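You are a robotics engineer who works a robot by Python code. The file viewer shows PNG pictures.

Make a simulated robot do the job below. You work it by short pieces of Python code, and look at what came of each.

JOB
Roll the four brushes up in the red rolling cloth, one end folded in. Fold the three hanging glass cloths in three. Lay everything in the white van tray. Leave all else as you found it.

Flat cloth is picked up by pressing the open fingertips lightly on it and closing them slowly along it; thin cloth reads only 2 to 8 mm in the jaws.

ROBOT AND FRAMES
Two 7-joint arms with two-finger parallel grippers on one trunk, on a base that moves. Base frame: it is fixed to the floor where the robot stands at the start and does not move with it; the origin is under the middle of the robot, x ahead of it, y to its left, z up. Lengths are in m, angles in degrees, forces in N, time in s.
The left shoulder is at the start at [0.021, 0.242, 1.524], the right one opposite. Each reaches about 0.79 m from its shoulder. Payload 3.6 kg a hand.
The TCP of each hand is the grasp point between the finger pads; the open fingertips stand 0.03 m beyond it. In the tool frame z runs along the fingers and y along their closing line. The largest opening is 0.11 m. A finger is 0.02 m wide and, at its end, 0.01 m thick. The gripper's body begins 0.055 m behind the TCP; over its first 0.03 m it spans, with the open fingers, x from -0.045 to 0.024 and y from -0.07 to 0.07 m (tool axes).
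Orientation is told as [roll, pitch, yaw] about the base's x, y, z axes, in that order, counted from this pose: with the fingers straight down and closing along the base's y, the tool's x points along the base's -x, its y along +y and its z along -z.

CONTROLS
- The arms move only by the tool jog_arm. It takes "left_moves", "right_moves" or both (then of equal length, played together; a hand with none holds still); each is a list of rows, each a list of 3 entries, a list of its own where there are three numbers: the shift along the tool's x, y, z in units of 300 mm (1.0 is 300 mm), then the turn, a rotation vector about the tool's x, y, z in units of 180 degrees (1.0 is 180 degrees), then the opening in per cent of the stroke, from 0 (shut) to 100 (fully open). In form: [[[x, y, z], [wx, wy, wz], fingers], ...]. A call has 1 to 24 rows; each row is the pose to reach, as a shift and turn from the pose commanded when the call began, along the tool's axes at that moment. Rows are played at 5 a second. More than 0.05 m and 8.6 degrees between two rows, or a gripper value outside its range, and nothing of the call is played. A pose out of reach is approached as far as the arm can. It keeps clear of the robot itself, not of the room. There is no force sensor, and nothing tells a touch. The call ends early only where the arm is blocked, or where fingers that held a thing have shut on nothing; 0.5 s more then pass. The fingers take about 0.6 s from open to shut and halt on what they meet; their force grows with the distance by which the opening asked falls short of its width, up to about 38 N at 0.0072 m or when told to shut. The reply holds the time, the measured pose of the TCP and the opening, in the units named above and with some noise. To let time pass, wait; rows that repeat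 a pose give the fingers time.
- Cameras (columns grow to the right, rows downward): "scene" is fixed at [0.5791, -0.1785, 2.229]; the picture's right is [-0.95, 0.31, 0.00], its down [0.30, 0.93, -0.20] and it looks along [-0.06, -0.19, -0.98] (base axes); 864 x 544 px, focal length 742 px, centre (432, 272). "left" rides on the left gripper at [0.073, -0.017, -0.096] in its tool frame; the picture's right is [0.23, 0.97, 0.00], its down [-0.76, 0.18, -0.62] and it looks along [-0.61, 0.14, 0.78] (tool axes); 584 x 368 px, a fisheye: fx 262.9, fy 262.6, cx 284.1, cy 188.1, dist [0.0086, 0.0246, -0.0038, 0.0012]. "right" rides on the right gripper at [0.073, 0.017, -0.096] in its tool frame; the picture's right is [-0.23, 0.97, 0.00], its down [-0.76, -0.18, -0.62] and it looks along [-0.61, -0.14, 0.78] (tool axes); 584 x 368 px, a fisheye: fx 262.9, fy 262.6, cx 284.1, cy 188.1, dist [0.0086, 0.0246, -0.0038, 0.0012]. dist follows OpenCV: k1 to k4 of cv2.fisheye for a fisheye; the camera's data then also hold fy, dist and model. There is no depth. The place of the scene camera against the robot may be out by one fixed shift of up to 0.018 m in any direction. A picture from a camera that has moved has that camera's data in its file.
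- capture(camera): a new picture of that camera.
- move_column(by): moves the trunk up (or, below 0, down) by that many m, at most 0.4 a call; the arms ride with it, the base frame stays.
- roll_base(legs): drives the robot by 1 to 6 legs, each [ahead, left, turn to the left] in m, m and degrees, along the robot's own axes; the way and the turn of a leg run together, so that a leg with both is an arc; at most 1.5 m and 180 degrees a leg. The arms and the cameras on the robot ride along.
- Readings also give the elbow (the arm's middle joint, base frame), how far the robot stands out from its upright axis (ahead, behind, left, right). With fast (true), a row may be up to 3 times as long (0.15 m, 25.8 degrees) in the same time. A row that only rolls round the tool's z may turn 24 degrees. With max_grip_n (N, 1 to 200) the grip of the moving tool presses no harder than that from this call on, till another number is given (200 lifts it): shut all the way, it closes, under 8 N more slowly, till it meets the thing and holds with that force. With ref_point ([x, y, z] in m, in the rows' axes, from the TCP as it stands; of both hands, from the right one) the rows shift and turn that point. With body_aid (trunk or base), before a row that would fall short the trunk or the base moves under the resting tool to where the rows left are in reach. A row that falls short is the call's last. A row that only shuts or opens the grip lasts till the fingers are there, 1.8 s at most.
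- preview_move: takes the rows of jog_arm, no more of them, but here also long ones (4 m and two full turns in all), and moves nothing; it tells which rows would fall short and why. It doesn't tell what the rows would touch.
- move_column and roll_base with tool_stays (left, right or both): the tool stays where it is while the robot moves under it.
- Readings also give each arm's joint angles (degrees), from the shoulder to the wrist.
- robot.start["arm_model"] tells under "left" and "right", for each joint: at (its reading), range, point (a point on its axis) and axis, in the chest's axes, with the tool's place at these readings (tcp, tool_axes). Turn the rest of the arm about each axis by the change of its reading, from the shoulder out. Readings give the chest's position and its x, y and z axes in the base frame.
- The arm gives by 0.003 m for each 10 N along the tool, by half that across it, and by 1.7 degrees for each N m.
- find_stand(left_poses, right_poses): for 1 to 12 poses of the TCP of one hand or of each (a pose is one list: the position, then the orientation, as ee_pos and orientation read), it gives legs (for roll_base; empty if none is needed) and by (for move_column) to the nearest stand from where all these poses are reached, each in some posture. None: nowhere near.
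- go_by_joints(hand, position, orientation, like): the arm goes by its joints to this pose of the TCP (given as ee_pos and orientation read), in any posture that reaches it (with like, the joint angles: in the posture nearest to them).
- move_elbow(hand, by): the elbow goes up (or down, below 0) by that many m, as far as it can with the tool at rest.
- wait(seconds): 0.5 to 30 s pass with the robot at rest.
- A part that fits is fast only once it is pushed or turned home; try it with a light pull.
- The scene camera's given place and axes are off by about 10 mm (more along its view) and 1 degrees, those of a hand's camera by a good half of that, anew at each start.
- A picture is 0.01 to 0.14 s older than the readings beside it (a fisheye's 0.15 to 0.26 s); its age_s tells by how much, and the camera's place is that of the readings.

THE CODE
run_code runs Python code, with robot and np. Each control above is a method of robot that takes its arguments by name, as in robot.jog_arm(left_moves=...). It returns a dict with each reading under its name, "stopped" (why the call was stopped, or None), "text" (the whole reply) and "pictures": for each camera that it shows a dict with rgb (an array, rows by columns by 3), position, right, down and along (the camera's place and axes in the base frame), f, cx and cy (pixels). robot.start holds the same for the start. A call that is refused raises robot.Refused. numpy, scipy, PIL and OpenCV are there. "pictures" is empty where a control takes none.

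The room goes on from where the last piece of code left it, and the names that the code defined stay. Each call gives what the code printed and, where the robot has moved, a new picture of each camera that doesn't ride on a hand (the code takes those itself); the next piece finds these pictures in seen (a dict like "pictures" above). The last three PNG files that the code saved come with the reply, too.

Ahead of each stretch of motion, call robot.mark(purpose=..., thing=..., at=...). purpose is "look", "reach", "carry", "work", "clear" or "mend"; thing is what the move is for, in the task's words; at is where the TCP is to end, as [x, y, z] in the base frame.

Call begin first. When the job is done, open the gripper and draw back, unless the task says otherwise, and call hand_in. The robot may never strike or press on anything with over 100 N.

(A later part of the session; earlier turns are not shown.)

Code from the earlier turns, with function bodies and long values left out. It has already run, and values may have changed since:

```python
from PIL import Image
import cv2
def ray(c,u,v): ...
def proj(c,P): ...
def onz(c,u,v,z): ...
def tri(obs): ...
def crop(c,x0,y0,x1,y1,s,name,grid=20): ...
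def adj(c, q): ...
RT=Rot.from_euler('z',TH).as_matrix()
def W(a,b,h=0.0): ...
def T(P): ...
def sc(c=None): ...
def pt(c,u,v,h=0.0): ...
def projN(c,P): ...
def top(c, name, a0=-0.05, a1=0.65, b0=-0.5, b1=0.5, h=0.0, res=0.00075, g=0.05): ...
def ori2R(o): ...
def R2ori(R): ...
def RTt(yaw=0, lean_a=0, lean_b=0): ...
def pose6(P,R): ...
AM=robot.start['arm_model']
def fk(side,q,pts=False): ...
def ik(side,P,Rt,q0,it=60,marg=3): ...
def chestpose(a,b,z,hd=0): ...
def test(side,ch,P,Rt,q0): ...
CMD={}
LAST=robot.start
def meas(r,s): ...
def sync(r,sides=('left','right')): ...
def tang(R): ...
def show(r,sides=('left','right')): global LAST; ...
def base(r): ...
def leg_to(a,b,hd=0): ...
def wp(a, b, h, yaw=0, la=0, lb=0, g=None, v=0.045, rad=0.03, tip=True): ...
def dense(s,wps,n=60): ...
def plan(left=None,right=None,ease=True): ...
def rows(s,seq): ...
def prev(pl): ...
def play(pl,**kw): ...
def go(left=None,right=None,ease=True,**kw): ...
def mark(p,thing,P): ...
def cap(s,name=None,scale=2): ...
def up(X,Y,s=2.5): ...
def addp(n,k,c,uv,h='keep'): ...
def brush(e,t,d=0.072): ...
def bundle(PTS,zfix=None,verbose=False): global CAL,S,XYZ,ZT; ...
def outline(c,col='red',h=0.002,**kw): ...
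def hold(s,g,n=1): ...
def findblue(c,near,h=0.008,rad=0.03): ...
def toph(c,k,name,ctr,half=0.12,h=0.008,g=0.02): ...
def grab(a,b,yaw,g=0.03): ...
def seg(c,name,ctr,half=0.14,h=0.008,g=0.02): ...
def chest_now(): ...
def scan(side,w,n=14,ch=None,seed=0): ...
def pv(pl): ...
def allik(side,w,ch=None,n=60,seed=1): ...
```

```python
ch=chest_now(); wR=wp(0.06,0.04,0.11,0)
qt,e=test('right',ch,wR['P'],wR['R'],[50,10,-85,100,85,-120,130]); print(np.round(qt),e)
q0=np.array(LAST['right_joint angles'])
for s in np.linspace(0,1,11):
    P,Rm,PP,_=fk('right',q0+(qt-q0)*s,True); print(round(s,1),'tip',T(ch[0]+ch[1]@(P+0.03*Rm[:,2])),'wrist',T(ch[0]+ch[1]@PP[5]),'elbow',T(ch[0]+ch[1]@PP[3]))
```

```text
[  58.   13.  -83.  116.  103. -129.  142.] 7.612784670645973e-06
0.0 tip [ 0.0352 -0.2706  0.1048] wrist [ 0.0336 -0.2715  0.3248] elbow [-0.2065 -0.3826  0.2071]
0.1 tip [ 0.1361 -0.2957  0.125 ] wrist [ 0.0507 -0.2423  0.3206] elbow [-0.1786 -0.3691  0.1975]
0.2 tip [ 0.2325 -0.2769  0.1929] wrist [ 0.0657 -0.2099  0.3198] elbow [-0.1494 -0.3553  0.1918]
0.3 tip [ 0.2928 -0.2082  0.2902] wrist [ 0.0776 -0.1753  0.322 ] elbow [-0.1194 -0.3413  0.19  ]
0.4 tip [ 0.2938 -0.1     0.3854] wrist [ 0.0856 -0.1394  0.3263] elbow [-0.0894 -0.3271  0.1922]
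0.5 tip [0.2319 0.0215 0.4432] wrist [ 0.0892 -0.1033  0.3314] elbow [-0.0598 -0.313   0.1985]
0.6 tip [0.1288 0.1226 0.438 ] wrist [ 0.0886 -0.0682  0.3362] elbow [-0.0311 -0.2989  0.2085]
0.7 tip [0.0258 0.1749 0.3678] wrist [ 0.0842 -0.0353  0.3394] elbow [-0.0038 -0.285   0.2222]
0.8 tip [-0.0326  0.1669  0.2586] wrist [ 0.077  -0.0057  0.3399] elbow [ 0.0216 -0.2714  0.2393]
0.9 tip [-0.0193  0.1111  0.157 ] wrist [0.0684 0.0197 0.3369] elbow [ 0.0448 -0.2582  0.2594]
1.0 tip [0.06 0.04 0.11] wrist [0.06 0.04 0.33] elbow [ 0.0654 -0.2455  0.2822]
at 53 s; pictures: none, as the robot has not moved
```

```python
mark('clear','brushes',CMD['left'][0]); r=play(hold('left',0.066,1),max_grip_n=200)
pl=plan(left=[wp(0.129,-0.018,0.055,-88,g=0.066,v=0.03,rad=0.03),wp(0.27,0.11,0.065,-10,g=0.046,rad=0.03),wp(0.29,0.119,0.035,0,v=0.03)])
mark('reach','red rolling cloth',pl['left'][-1][0]); r=play(pl)
Lc=cap('left','l.png',2)
wR=wp(0.07,-0.08,0.11,0); qt,e=test('right',chest_now(),wR['P'],wR['R'],[45,25,-75,115,90,-125,130]); print(np.round(qt),e)
mark('reach','red rolling cloth',wR['P'])
try:
    r=robot.go_by_joints(hand='right',position=wR['P'].tolist(),orientation=R2ori(wR['R']).tolist(),like=[float(x) for x in qt])
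    CMD['right']=(wR['P'],wR['R']); show(r); print(r['text'])
except robot.Refused as ex: print('refused',ex)
```

```text
left T [ 0.1284 -0.018   0.0345] ang [-90.   -0.3  -0.1] w 0.0661 | meas-cmd mm [-0.6  0.  -1. ] deg [-0.1  0.3 -0. ] q [33, -6, -58, 80, 66, -125, 14]
left T [0.2896 0.119  0.0644] ang [-0.3 -0.2  0.1] w 0.0451 | meas-cmd mm [-0.4 -0.  -0.6] deg [ 0.1  0.2 -0.3] q [44, -3, -31, 62, 59, -122, 71]
[  50.   35.  -72.  129.  103. -129.  130.] 5.7074426164359155e-06
left T [0.2896 0.1189 0.0643] ang [-0.3 -0.2  0.1] w 0.0451 | meas-cmd mm [-0.4 -0.1 -0.7] deg [ 0.1  0.2 -0.3] q [44, -3, -31, 62, 59, -122, 71]
right T [ 0.0702 -0.079   0.1396] ang [-0.   0.1 -0. ] w 0.1099 | meas-cmd mm [ 0.2  1.  -0.4] deg [-0.  -0.1 -0. ] q [53, 36, -75, 129, 102, -126, 130]
time: 63.1
left_ee_pos: [0.6845, -0.4172, 0.8849]
left_orientation: [0.1, 0.2, -21.7]
left_width: 0.0451
left_joint angles: [44.4, -3.2, -30.6, 61.9, 59.3, -122.3, 70.7]
left_elbow: [0.4929, -0.2009, 1.06]
right_ee_pos: [0.408, -0.5214, 0.9602]
right_orientation: [0.0, -0.1, -21.4]
right_width: 0.1099
right_joint angles: [52.8, 36.0, -74.8, 128.7, 101.9, -126.5, 129.6]
right_elbow: [0.2569, -0.766, 1.109]
trunk travel left (down, up): [-0.397, 0.366]
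robot x, y, heading: [0.1696, -0.2962, -21.2]
stands out: [0.58, 0.3, 0.3, 0.47]
chest position: [0.1941, -0.309, 1.2832]
chest axes: [[0.9281, -0.3645, -0.0755], [0.3656, 0.9308, 0.0001], [0.0702, -0.0277, 0.9971]]
at 63 s; pictures: scene, l.png
```

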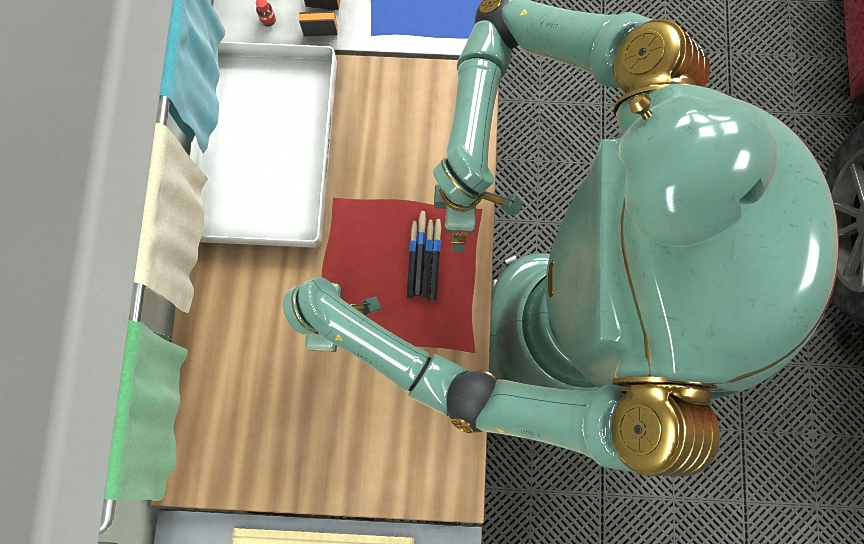

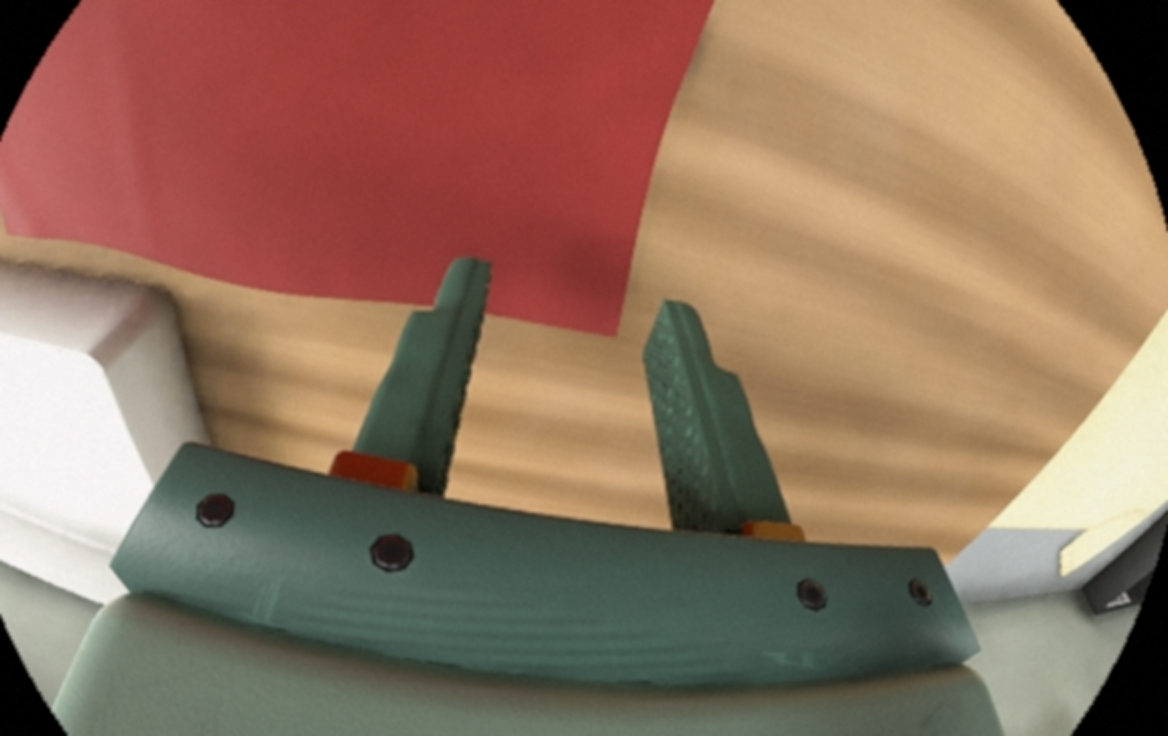

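```python
Rc=cap('right'); toph(Rc,'r','b.png',(0.12,0.02),0.16,h=0.003); toph(Lc,'l','a.png',(0.25,0.1),0.12,h=0.002)
Lw=[wp(0.29,0.119,0.035,0),wp(0.29,0.12,0.0,0),wp(0.29,0.07,0.05,0),wp(0.29,0.025,0.01,0)]
Rw=[wp(0.056,0.125,0.04,0,g=0.045),wp(0.056,0.125,0.0,0),wp(0.056,0.07,0.05,0),wp(0.056,0.025,0.01,0)]
print(pv(plan(Lw,Rw)))
```

```text
every row is in reach
at 63 s; pictures: scene, b.png, a.png
```

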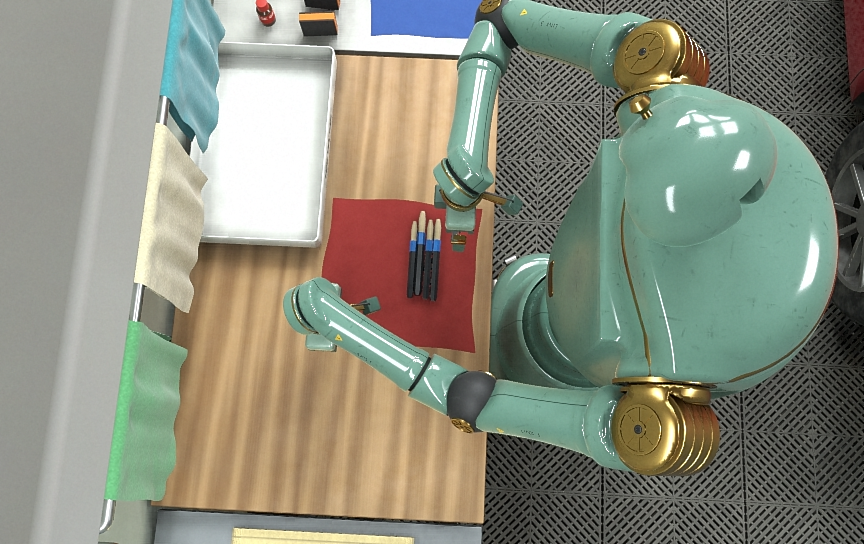

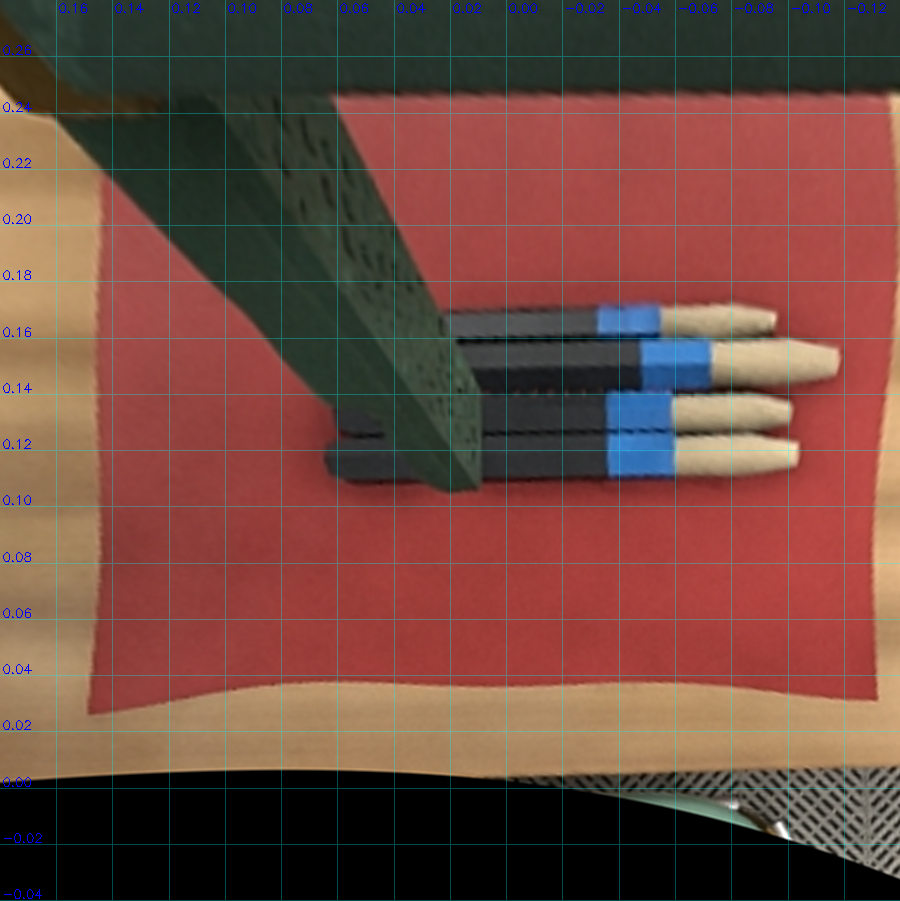

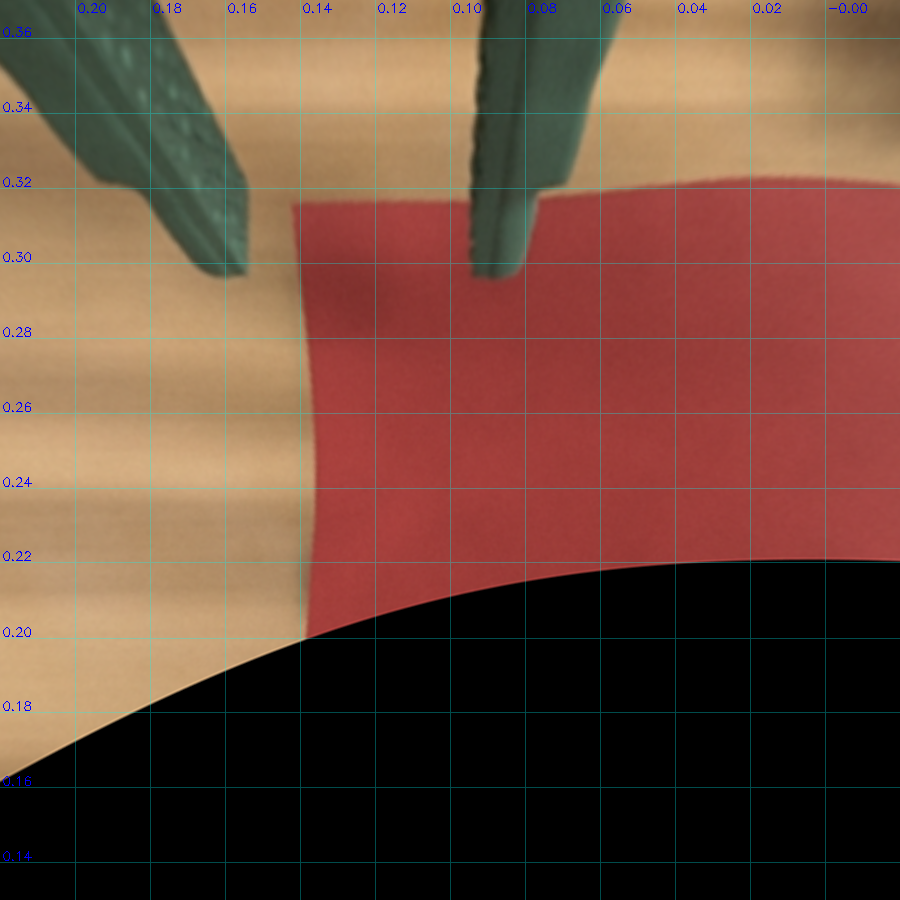

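```python
G0=0.042
Lw=[wp(0.29,0.120,0.03,0,g=G0),wp(0.29,0.121,0.012,0,v=0.03,rad=0),wp(0.29,0.121,-0.001,0,v=0.007)]
Rw=[wp(0.057,0.12,0.055,0,g=G0,rad=0.04),wp(0.056,0.128,0.012,0,v=0.03,rad=0),wp(0.056,0.128,-0.001,0,v=0.007)]
pl=plan(Lw,Rw); mark('reach','red rolling cloth',pl['right'][-1][0]); r=play(pl,max_grip_n=200)
def both(name='h.png',s=1.5,cropbox=None):
    global Lc,Rc
    Lc=cap('left'); Rc=cap('right'); ims=[Lc['rgb'],Rc['rgb']]
    if cropbox: x0,y0,x1,y1=cropbox; ims=[i[y0:y1,x0:x1] for i in ims]
    Image.fromarray(cv2.resize(np.hstack(ims),None,fx=s,fy=s,interpolation=cv2.INTER_CUBIC)).save(name)
both(s=2.5,cropbox=(130,30,450,280))
```

```text
left T [0.2888 0.1204 0.03  ] ang [-0.1 -0.1 -0.1] w 0.0423 | meas-cmd mm [-1.2 -0.6  1. ] deg [-0.1  0.1 -0.1] q [44, -3, -33, 55, 55, -112, 65]
right T [0.0552 0.1295 0.0338] ang [0.2 0.2 0.5] w 0.0399 | meas-cmd mm [-0.8  1.5  4.8] deg [ 0.5 -0.2  0.2] q [44, -2, -84, 88, 77, -115, 123]
at 65 s; pictures: scene, h.png
```

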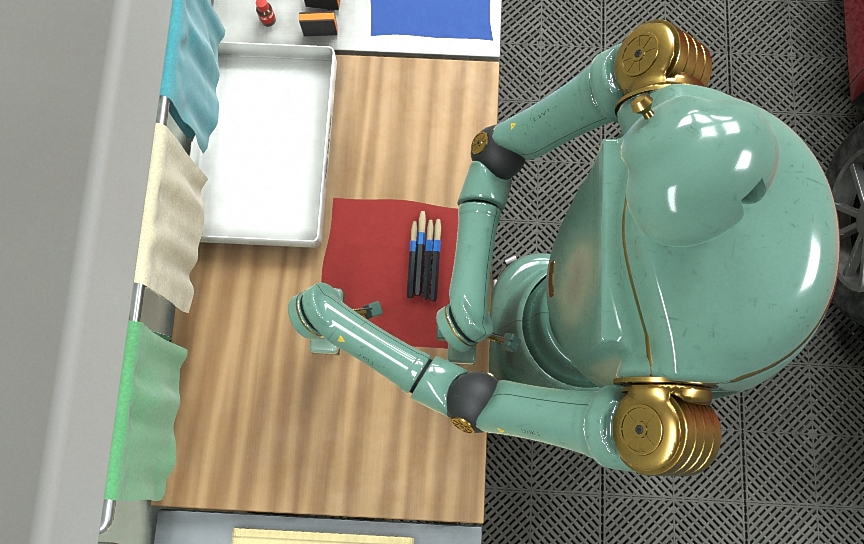

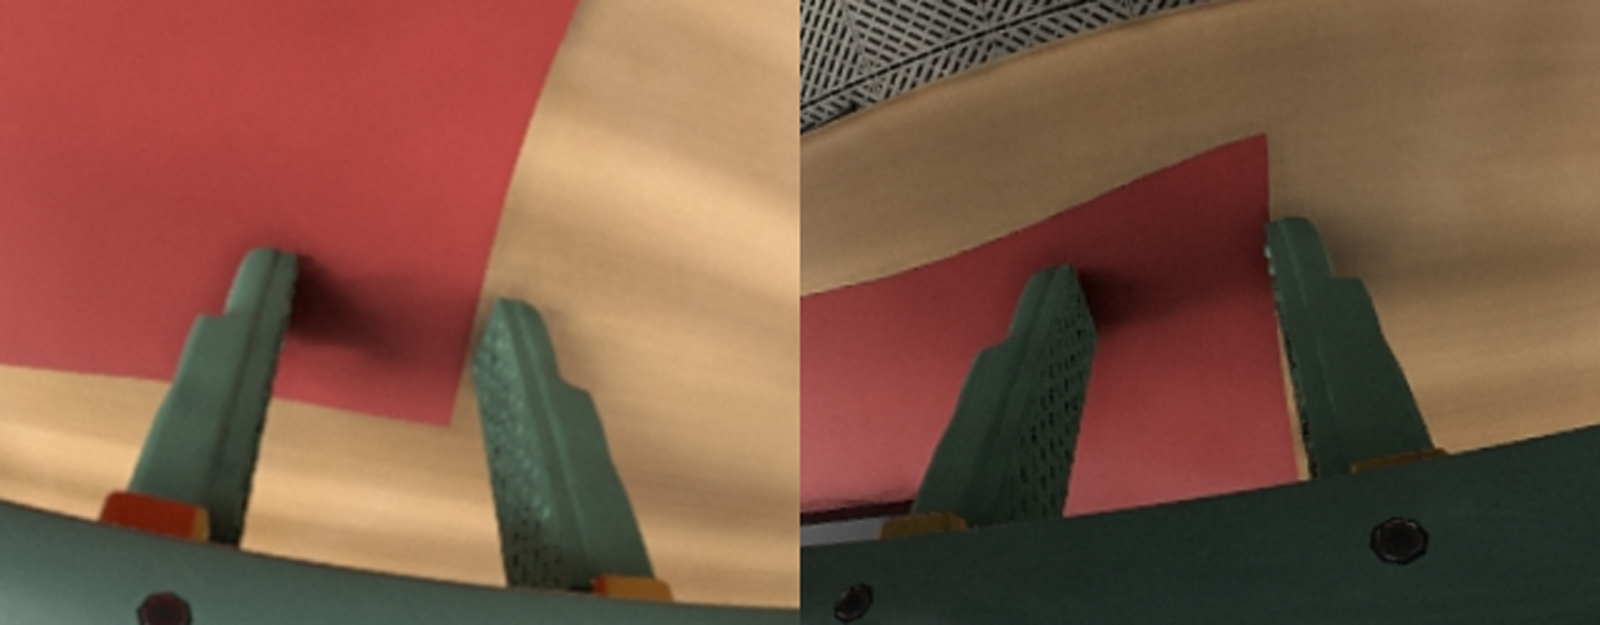

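```python
def pinch(spec,n=7,gend=0.003):
    # spec: side -> (start pose P, R, g0, shift vector (bench axes) of the TCP over the whole closing)
    out={}
    for s,(P,Rm,g0,d) in spec.items():
        d=RT@np.array(d,float); seq=[]
        for k in range(1,n+1):
            f=k/n; seq.append((P+d*f,Rm,g0+(gend-g0)*f if k<n else 0.0))
        seq.append((P+d,Rm,0.0)); out[s]=seq
    return out
wl=wp(0.29,0.121,-0.001,0); wr=wp(0.056,0.128,0.002,0)
pl=pinch({'left':(wl['P'],wl['R'],G0,(0,-0.018,0)),'right':(wr['P'],wr['R'],G0,(0,-0.018,0))})
mark('work','red rolling cloth',pl['right'][-1][0]); r=play(pl)
both(s=2.5,cropbox=(130,30,450,280))
```

```text
left T [0.2896 0.1033 0.0297] ang [0.1 0.2 0. ] w 0.0021 | meas-cmd mm [-0.4  0.3  0.7] deg [ 0.  -0.2  0.1] q [45, -5, -34, 53, 54, -110, 66]
right T [0.0554 0.1121 0.034 ] ang [0.3 0.3 0.4] w 0.0021 | meas-cmd mm [-0.6  2.1  2. ] deg [ 0.4 -0.3  0.3] q [44, 1, -84, 92, 78, -116, 124]
at 67 s; pictures: scene, h.png
```

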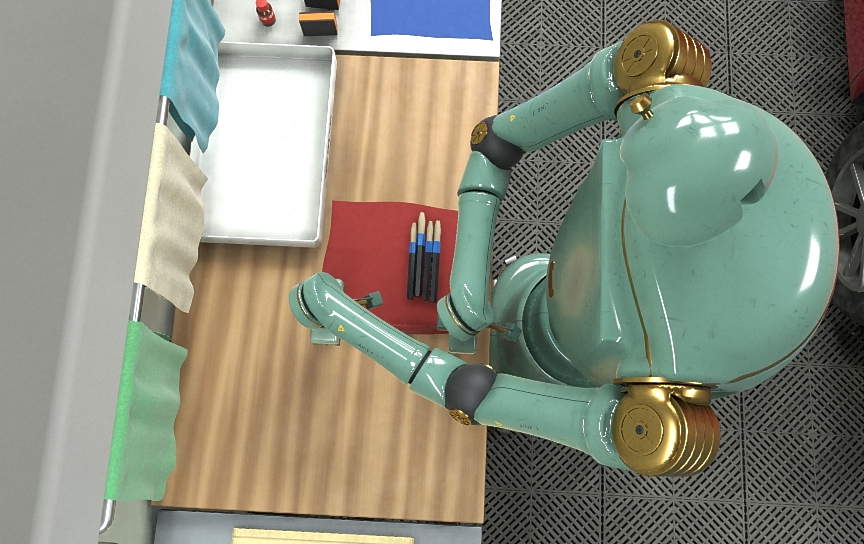

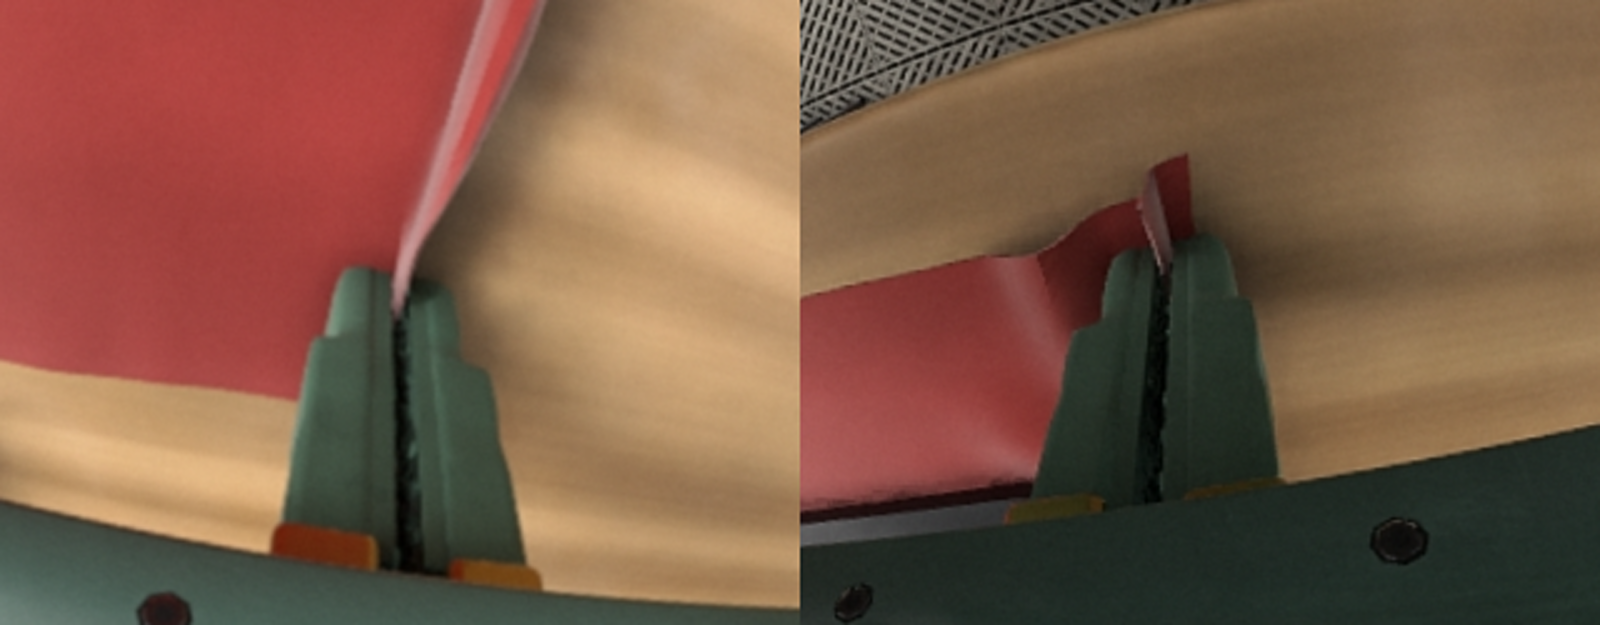

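```python
arc=[(0.098,0.018),(0.078,0.041),(0.052,0.045),(0.03,0.036),(0.019,0.02)]
Lw=[wp(0.291,b,h,0,v=0.014,rad=0.012) for b,h in arc]
Rw=[wp(0.055,b+0.006,h+0.004,0,v=0.014,rad=0.012) for b,h in arc]
pl=plan(Lw,Rw); mark('work','red rolling cloth',pl['right'][-1][0]); r=play(pl)
both(s=1.5)
```

```text
left T [0.2905 0.0186 0.0496] ang [-0.  -0.  -0.1] w 0.0021 | meas-cmd mm [-0.5 -0.4 -0.4] deg [-0.1  0.  -0. ] q [54, -17, -37, 36, 50, -103, 67]
right T [0.0549 0.0255 0.0538] ang [ 0.2 -0.1 -0.1] w 0.0021 | meas-cmd mm [-0.1  0.5 -0.2] deg [-0.1  0.1  0.2] q [44, 16, -82, 109, 83, -120, 127]
at 70 s; pictures: scene, h.png
```

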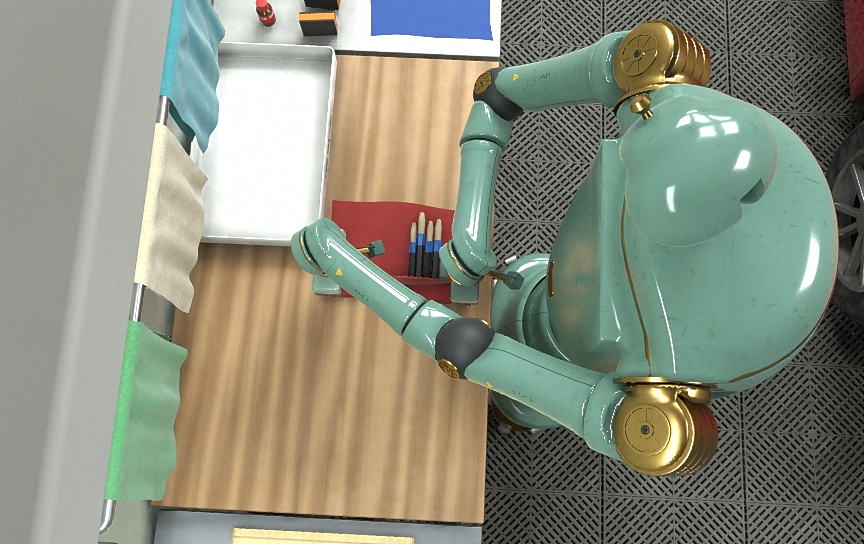

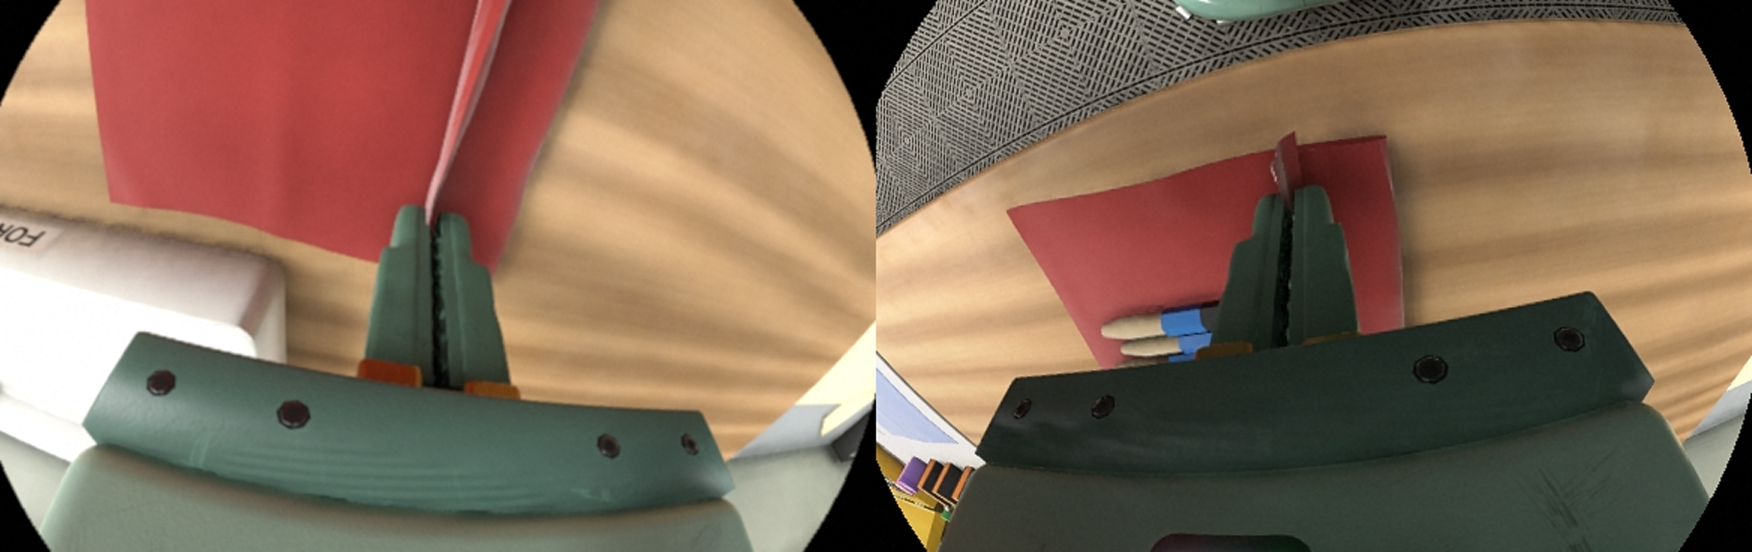

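```python
Lw=[wp(0.291,0.012,0.018,0,g=0.04,v=0.014)]; Rw=[wp(0.055,0.018,0.022,0,g=0.04,v=0.014)]
pl=plan(Lw,Rw); mark('clear','red rolling cloth',pl['right'][-1][0]); r=play(pl)
both(s=1.5)
```

```text
left T [0.2904 0.0127 0.0471] ang [-0.  -0.  -0.1] w 0.0399 | meas-cmd mm [-0.6  0.7 -0.9] deg [-0.1  0.  -0. ] q [55, -18, -37, 33, 49, -101, 66]
right T [0.0555 0.0183 0.0517] ang [ 0.2  0.  -0.1] w 0.0399 | meas-cmd mm [ 0.5  0.3 -0.3] deg [-0.1 -0.   0.2] q [44, 18, -82, 110, 83, -120, 126]
at 70 s; pictures: scene, h.png
```

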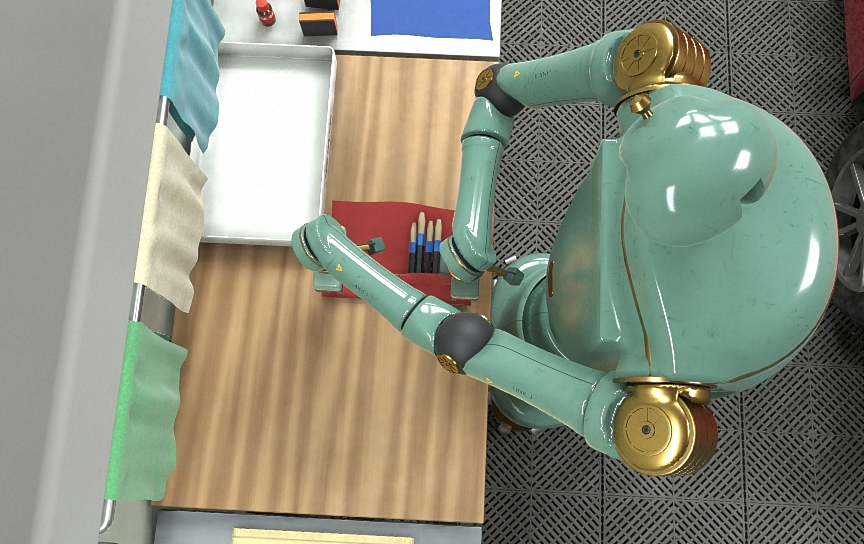

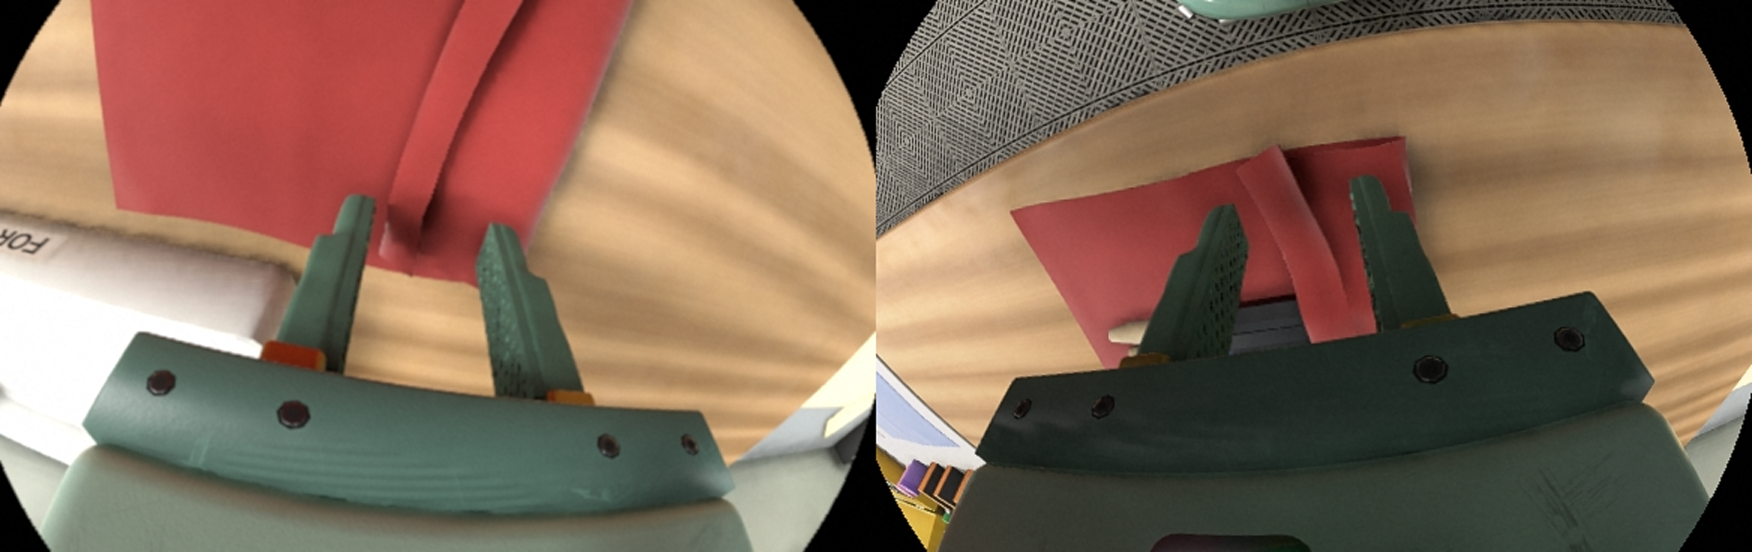

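```python
Lw=[wp(0.291,0.014,0.0032,0,v=0.01,rad=0.003),wp(0.291,-0.04,0.0032,0,v=0.012)]
Rw=[wp(0.055,0.020,0.0066,0,v=0.01,rad=0.003),wp(0.055,-0.034,0.0066,0,v=0.012)]
pl=plan(Lw,Rw); print(pv(pl))
toph(Lc,'l','a.png',(0.22,0.0),0.12,h=0.003); toph(Rc,'r','b.png',(0.08,0.0),0.12,h=0.003)
```

```text
left hand would fall short: row 4, 5, 6, 7 (row 4: joint 2 at its end (1 is at the shoulder); short by 0.011 m and 0.0 degrees; the last pose is in reach with the trunk moved by -0.15 m; with body_aid the robot looks for a place from which the rows are in reach)
at 70 s; pictures: scene, a.png, b.png
```

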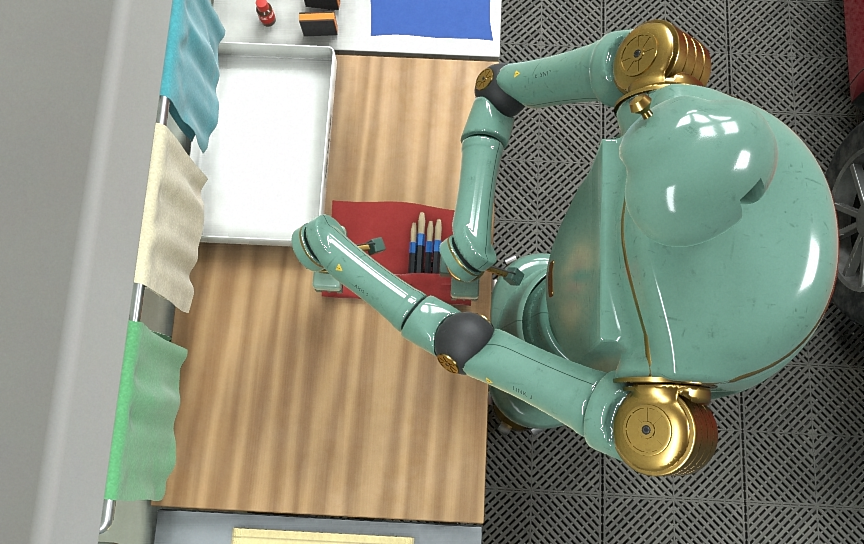

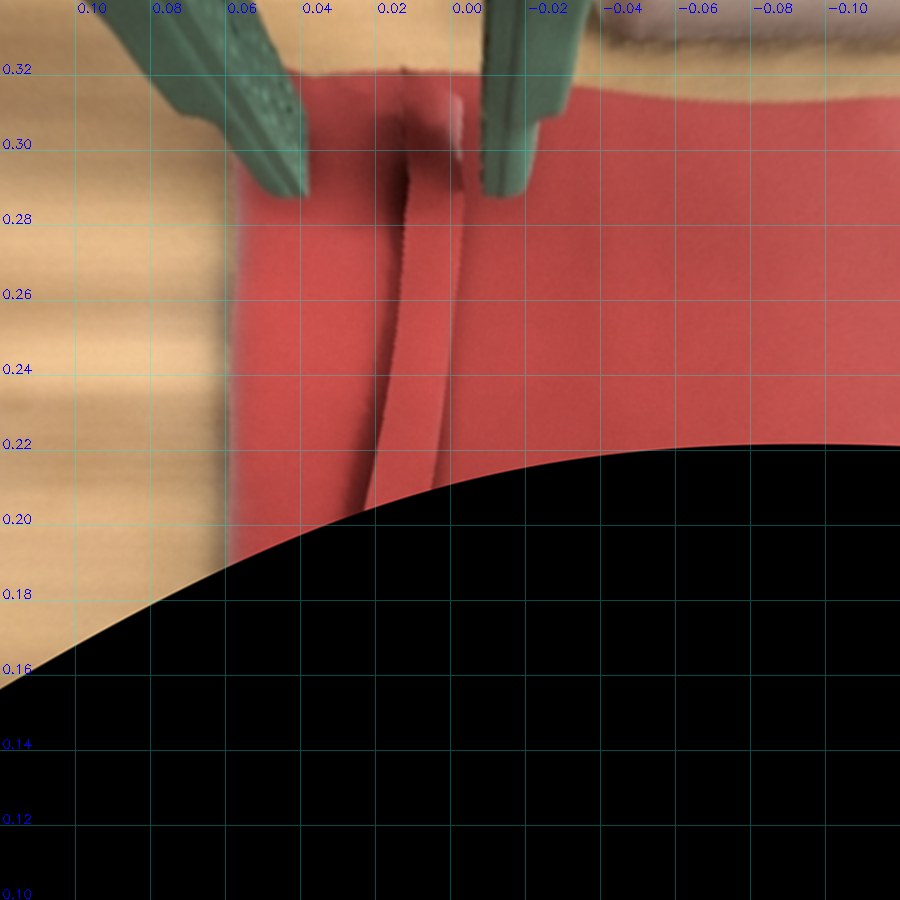

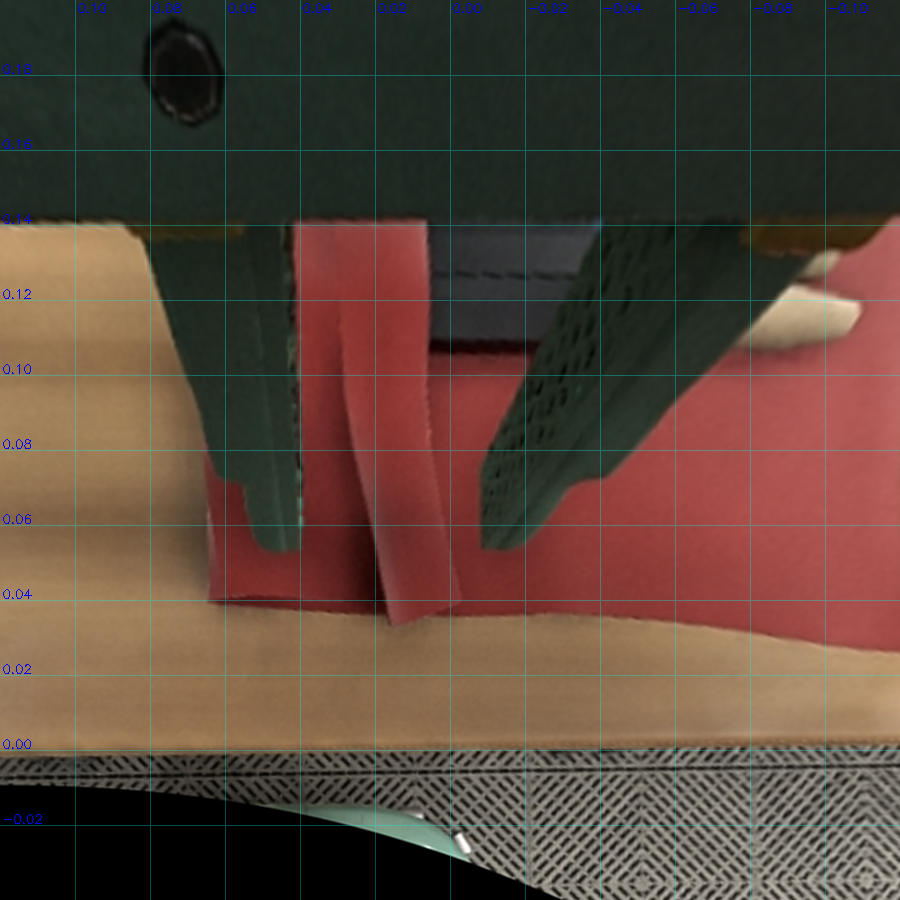

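```python
Lw=[wp(0.288,0.010,0.0055,0,7,-7,v=0.01,rad=0.003),wp(0.288,-0.042,0.0068,0,8,-8,v=0.012)]
Rw=[wp(0.055,0.018,0.0068,0,v=0.01,rad=0.003),wp(0.055,-0.038,0.0068,0,v=0.012)]
pl=plan(Lw,Rw); t=pv(pl); print(t)
if t.startswith('every'):
    mark('work','red rolling cloth',pl['right'][-1][0]); r=play(pl); both(s=1.5)
```

```text
every row is in reach
left T [ 0.2833 -0.0377  0.0352] ang [-0.2  7.8 -7.9] w 0.0399 | meas-cmd mm [-0.5  0.1 -1. ] deg [ 0.2  0.1 -0.2] q [49, -19, -40, 40, 44, -89, 66]
right T [ 0.055  -0.0373  0.0365] ang [ 0.2  0.  -0.1] w 0.0399 | meas-cmd mm [ 0.   0.7 -0.3] deg [-0.1 -0.   0.2] q [41, 28, -80, 114, 79, -114, 119]
at 72 s; pictures: scene, h.png
```

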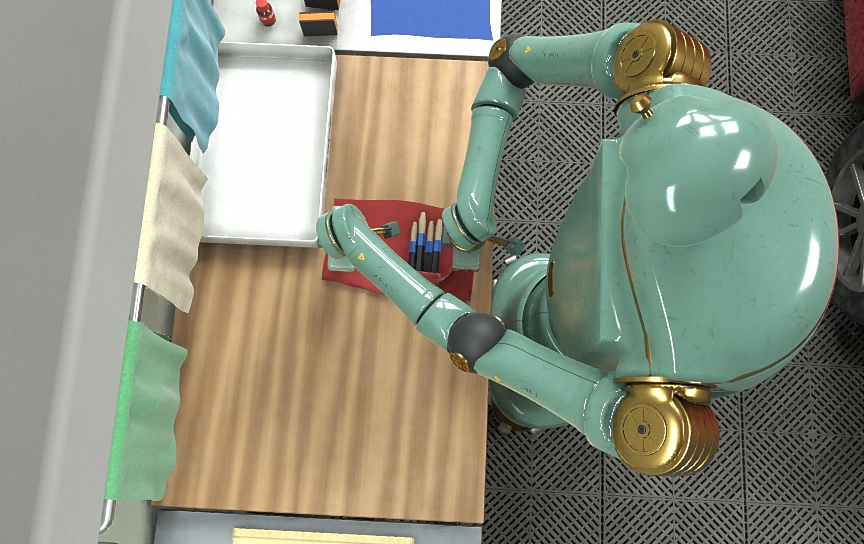

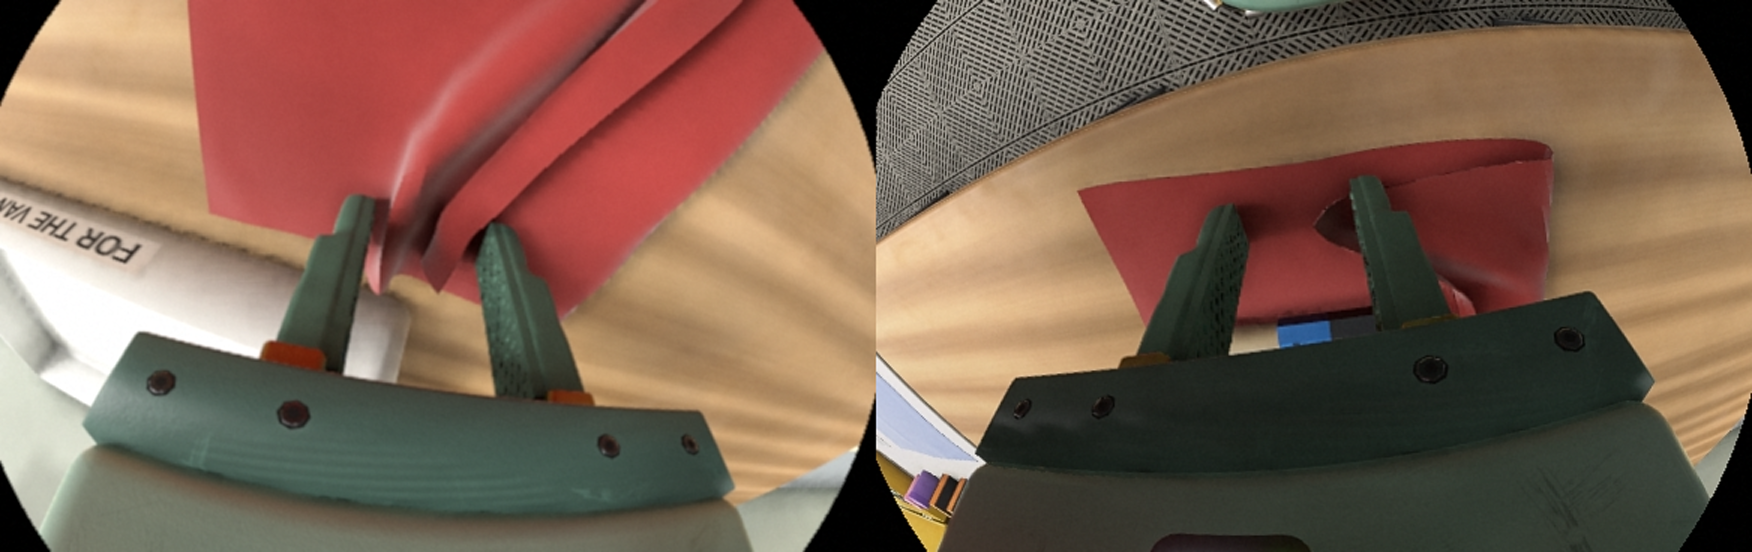

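```python
toph(Lc,'l','a.png',(0.24,-0.03),0.12,h=0.003); toph(Rc,'r','b.png',(0.08,-0.02),0.12,h=0.003); S2=cap('scene'); seg(S2,'c.png',(0.17,-0.02),0.18,h=0.003)
```

```text
at 73 s; pictures: a.png, b.png, c.png
```

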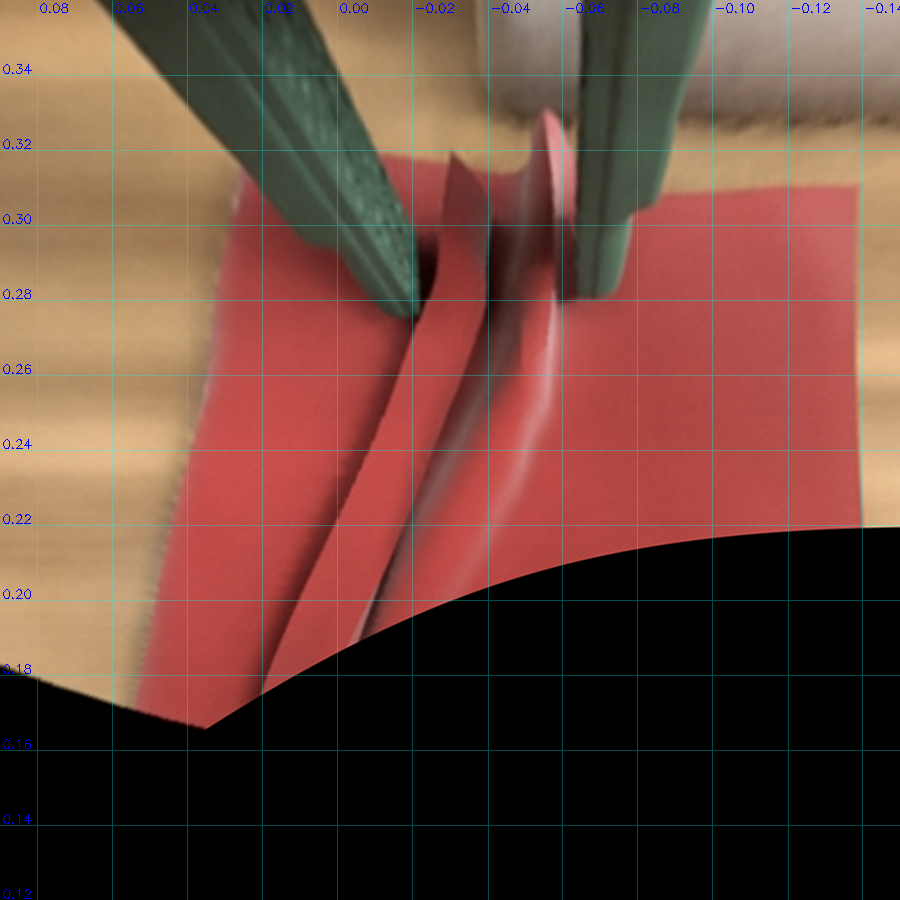

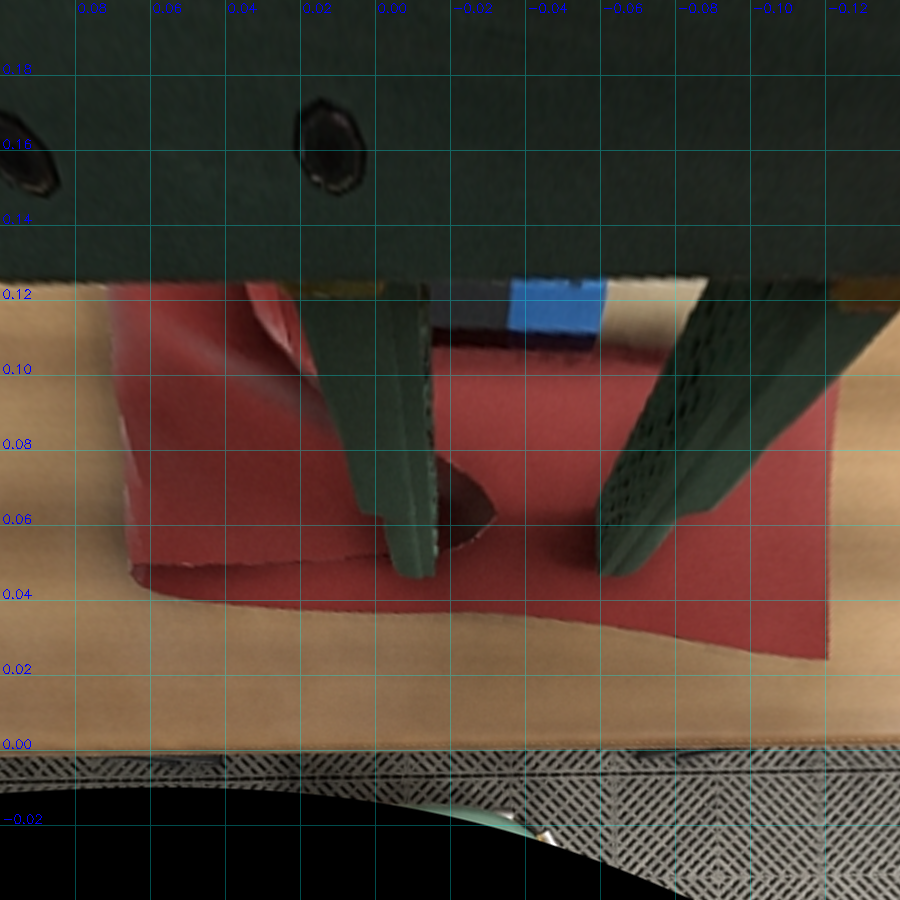

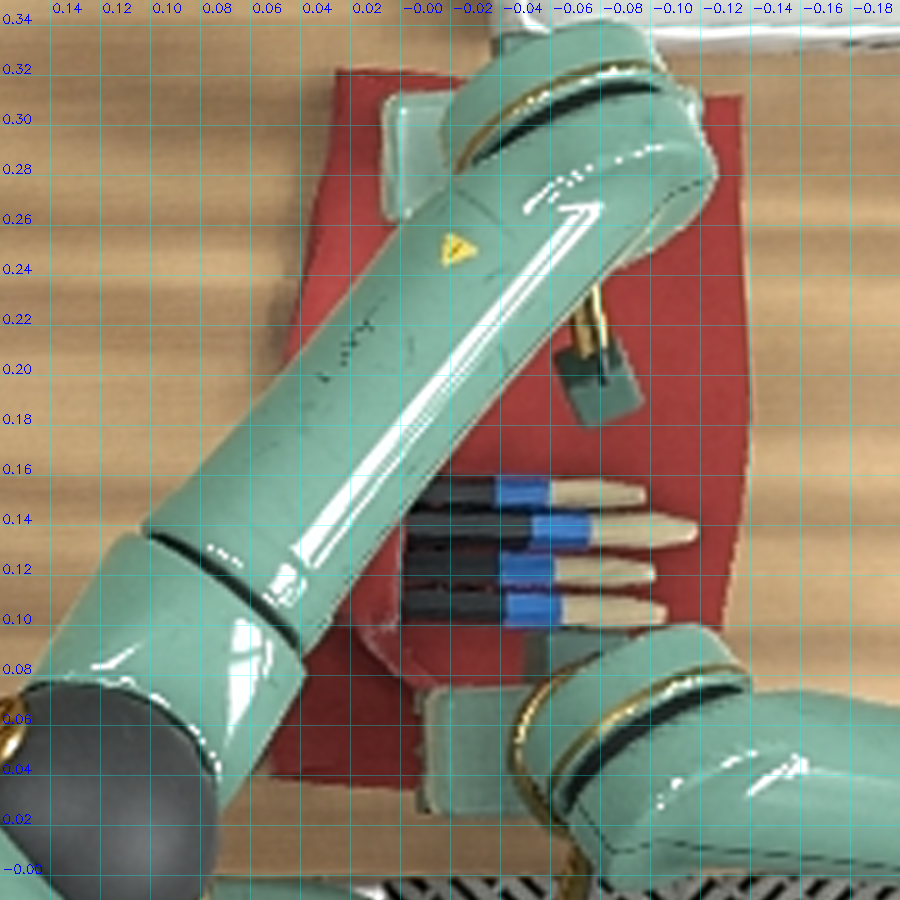

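```python
Lw=[wp(0.288,-0.041,0.006,0,8,-8,v=0.01,rad=0),wp(0.290,-0.009,0.0058,0,8,-8,v=0.01)]
pl=plan(Lw,None,ease=False); mark('mend','red rolling cloth',pl['left'][-1][0]); r=play(pl)
Lc=cap('left'); toph(Lc,'l','a.png',(0.24,-0.03),0.12,h=0.003)
```

```text
left T [ 0.2849 -0.0051  0.0352] ang [-0.2  7.9 -8. ] w 0.0399 | meas-cmd mm [-0.9 -0.2 -0. ] deg [ 0.1  0.  -0.2] q [45, -14, -38, 49, 45, -94, 66]
at 74 s; pictures: scene, a.png
```

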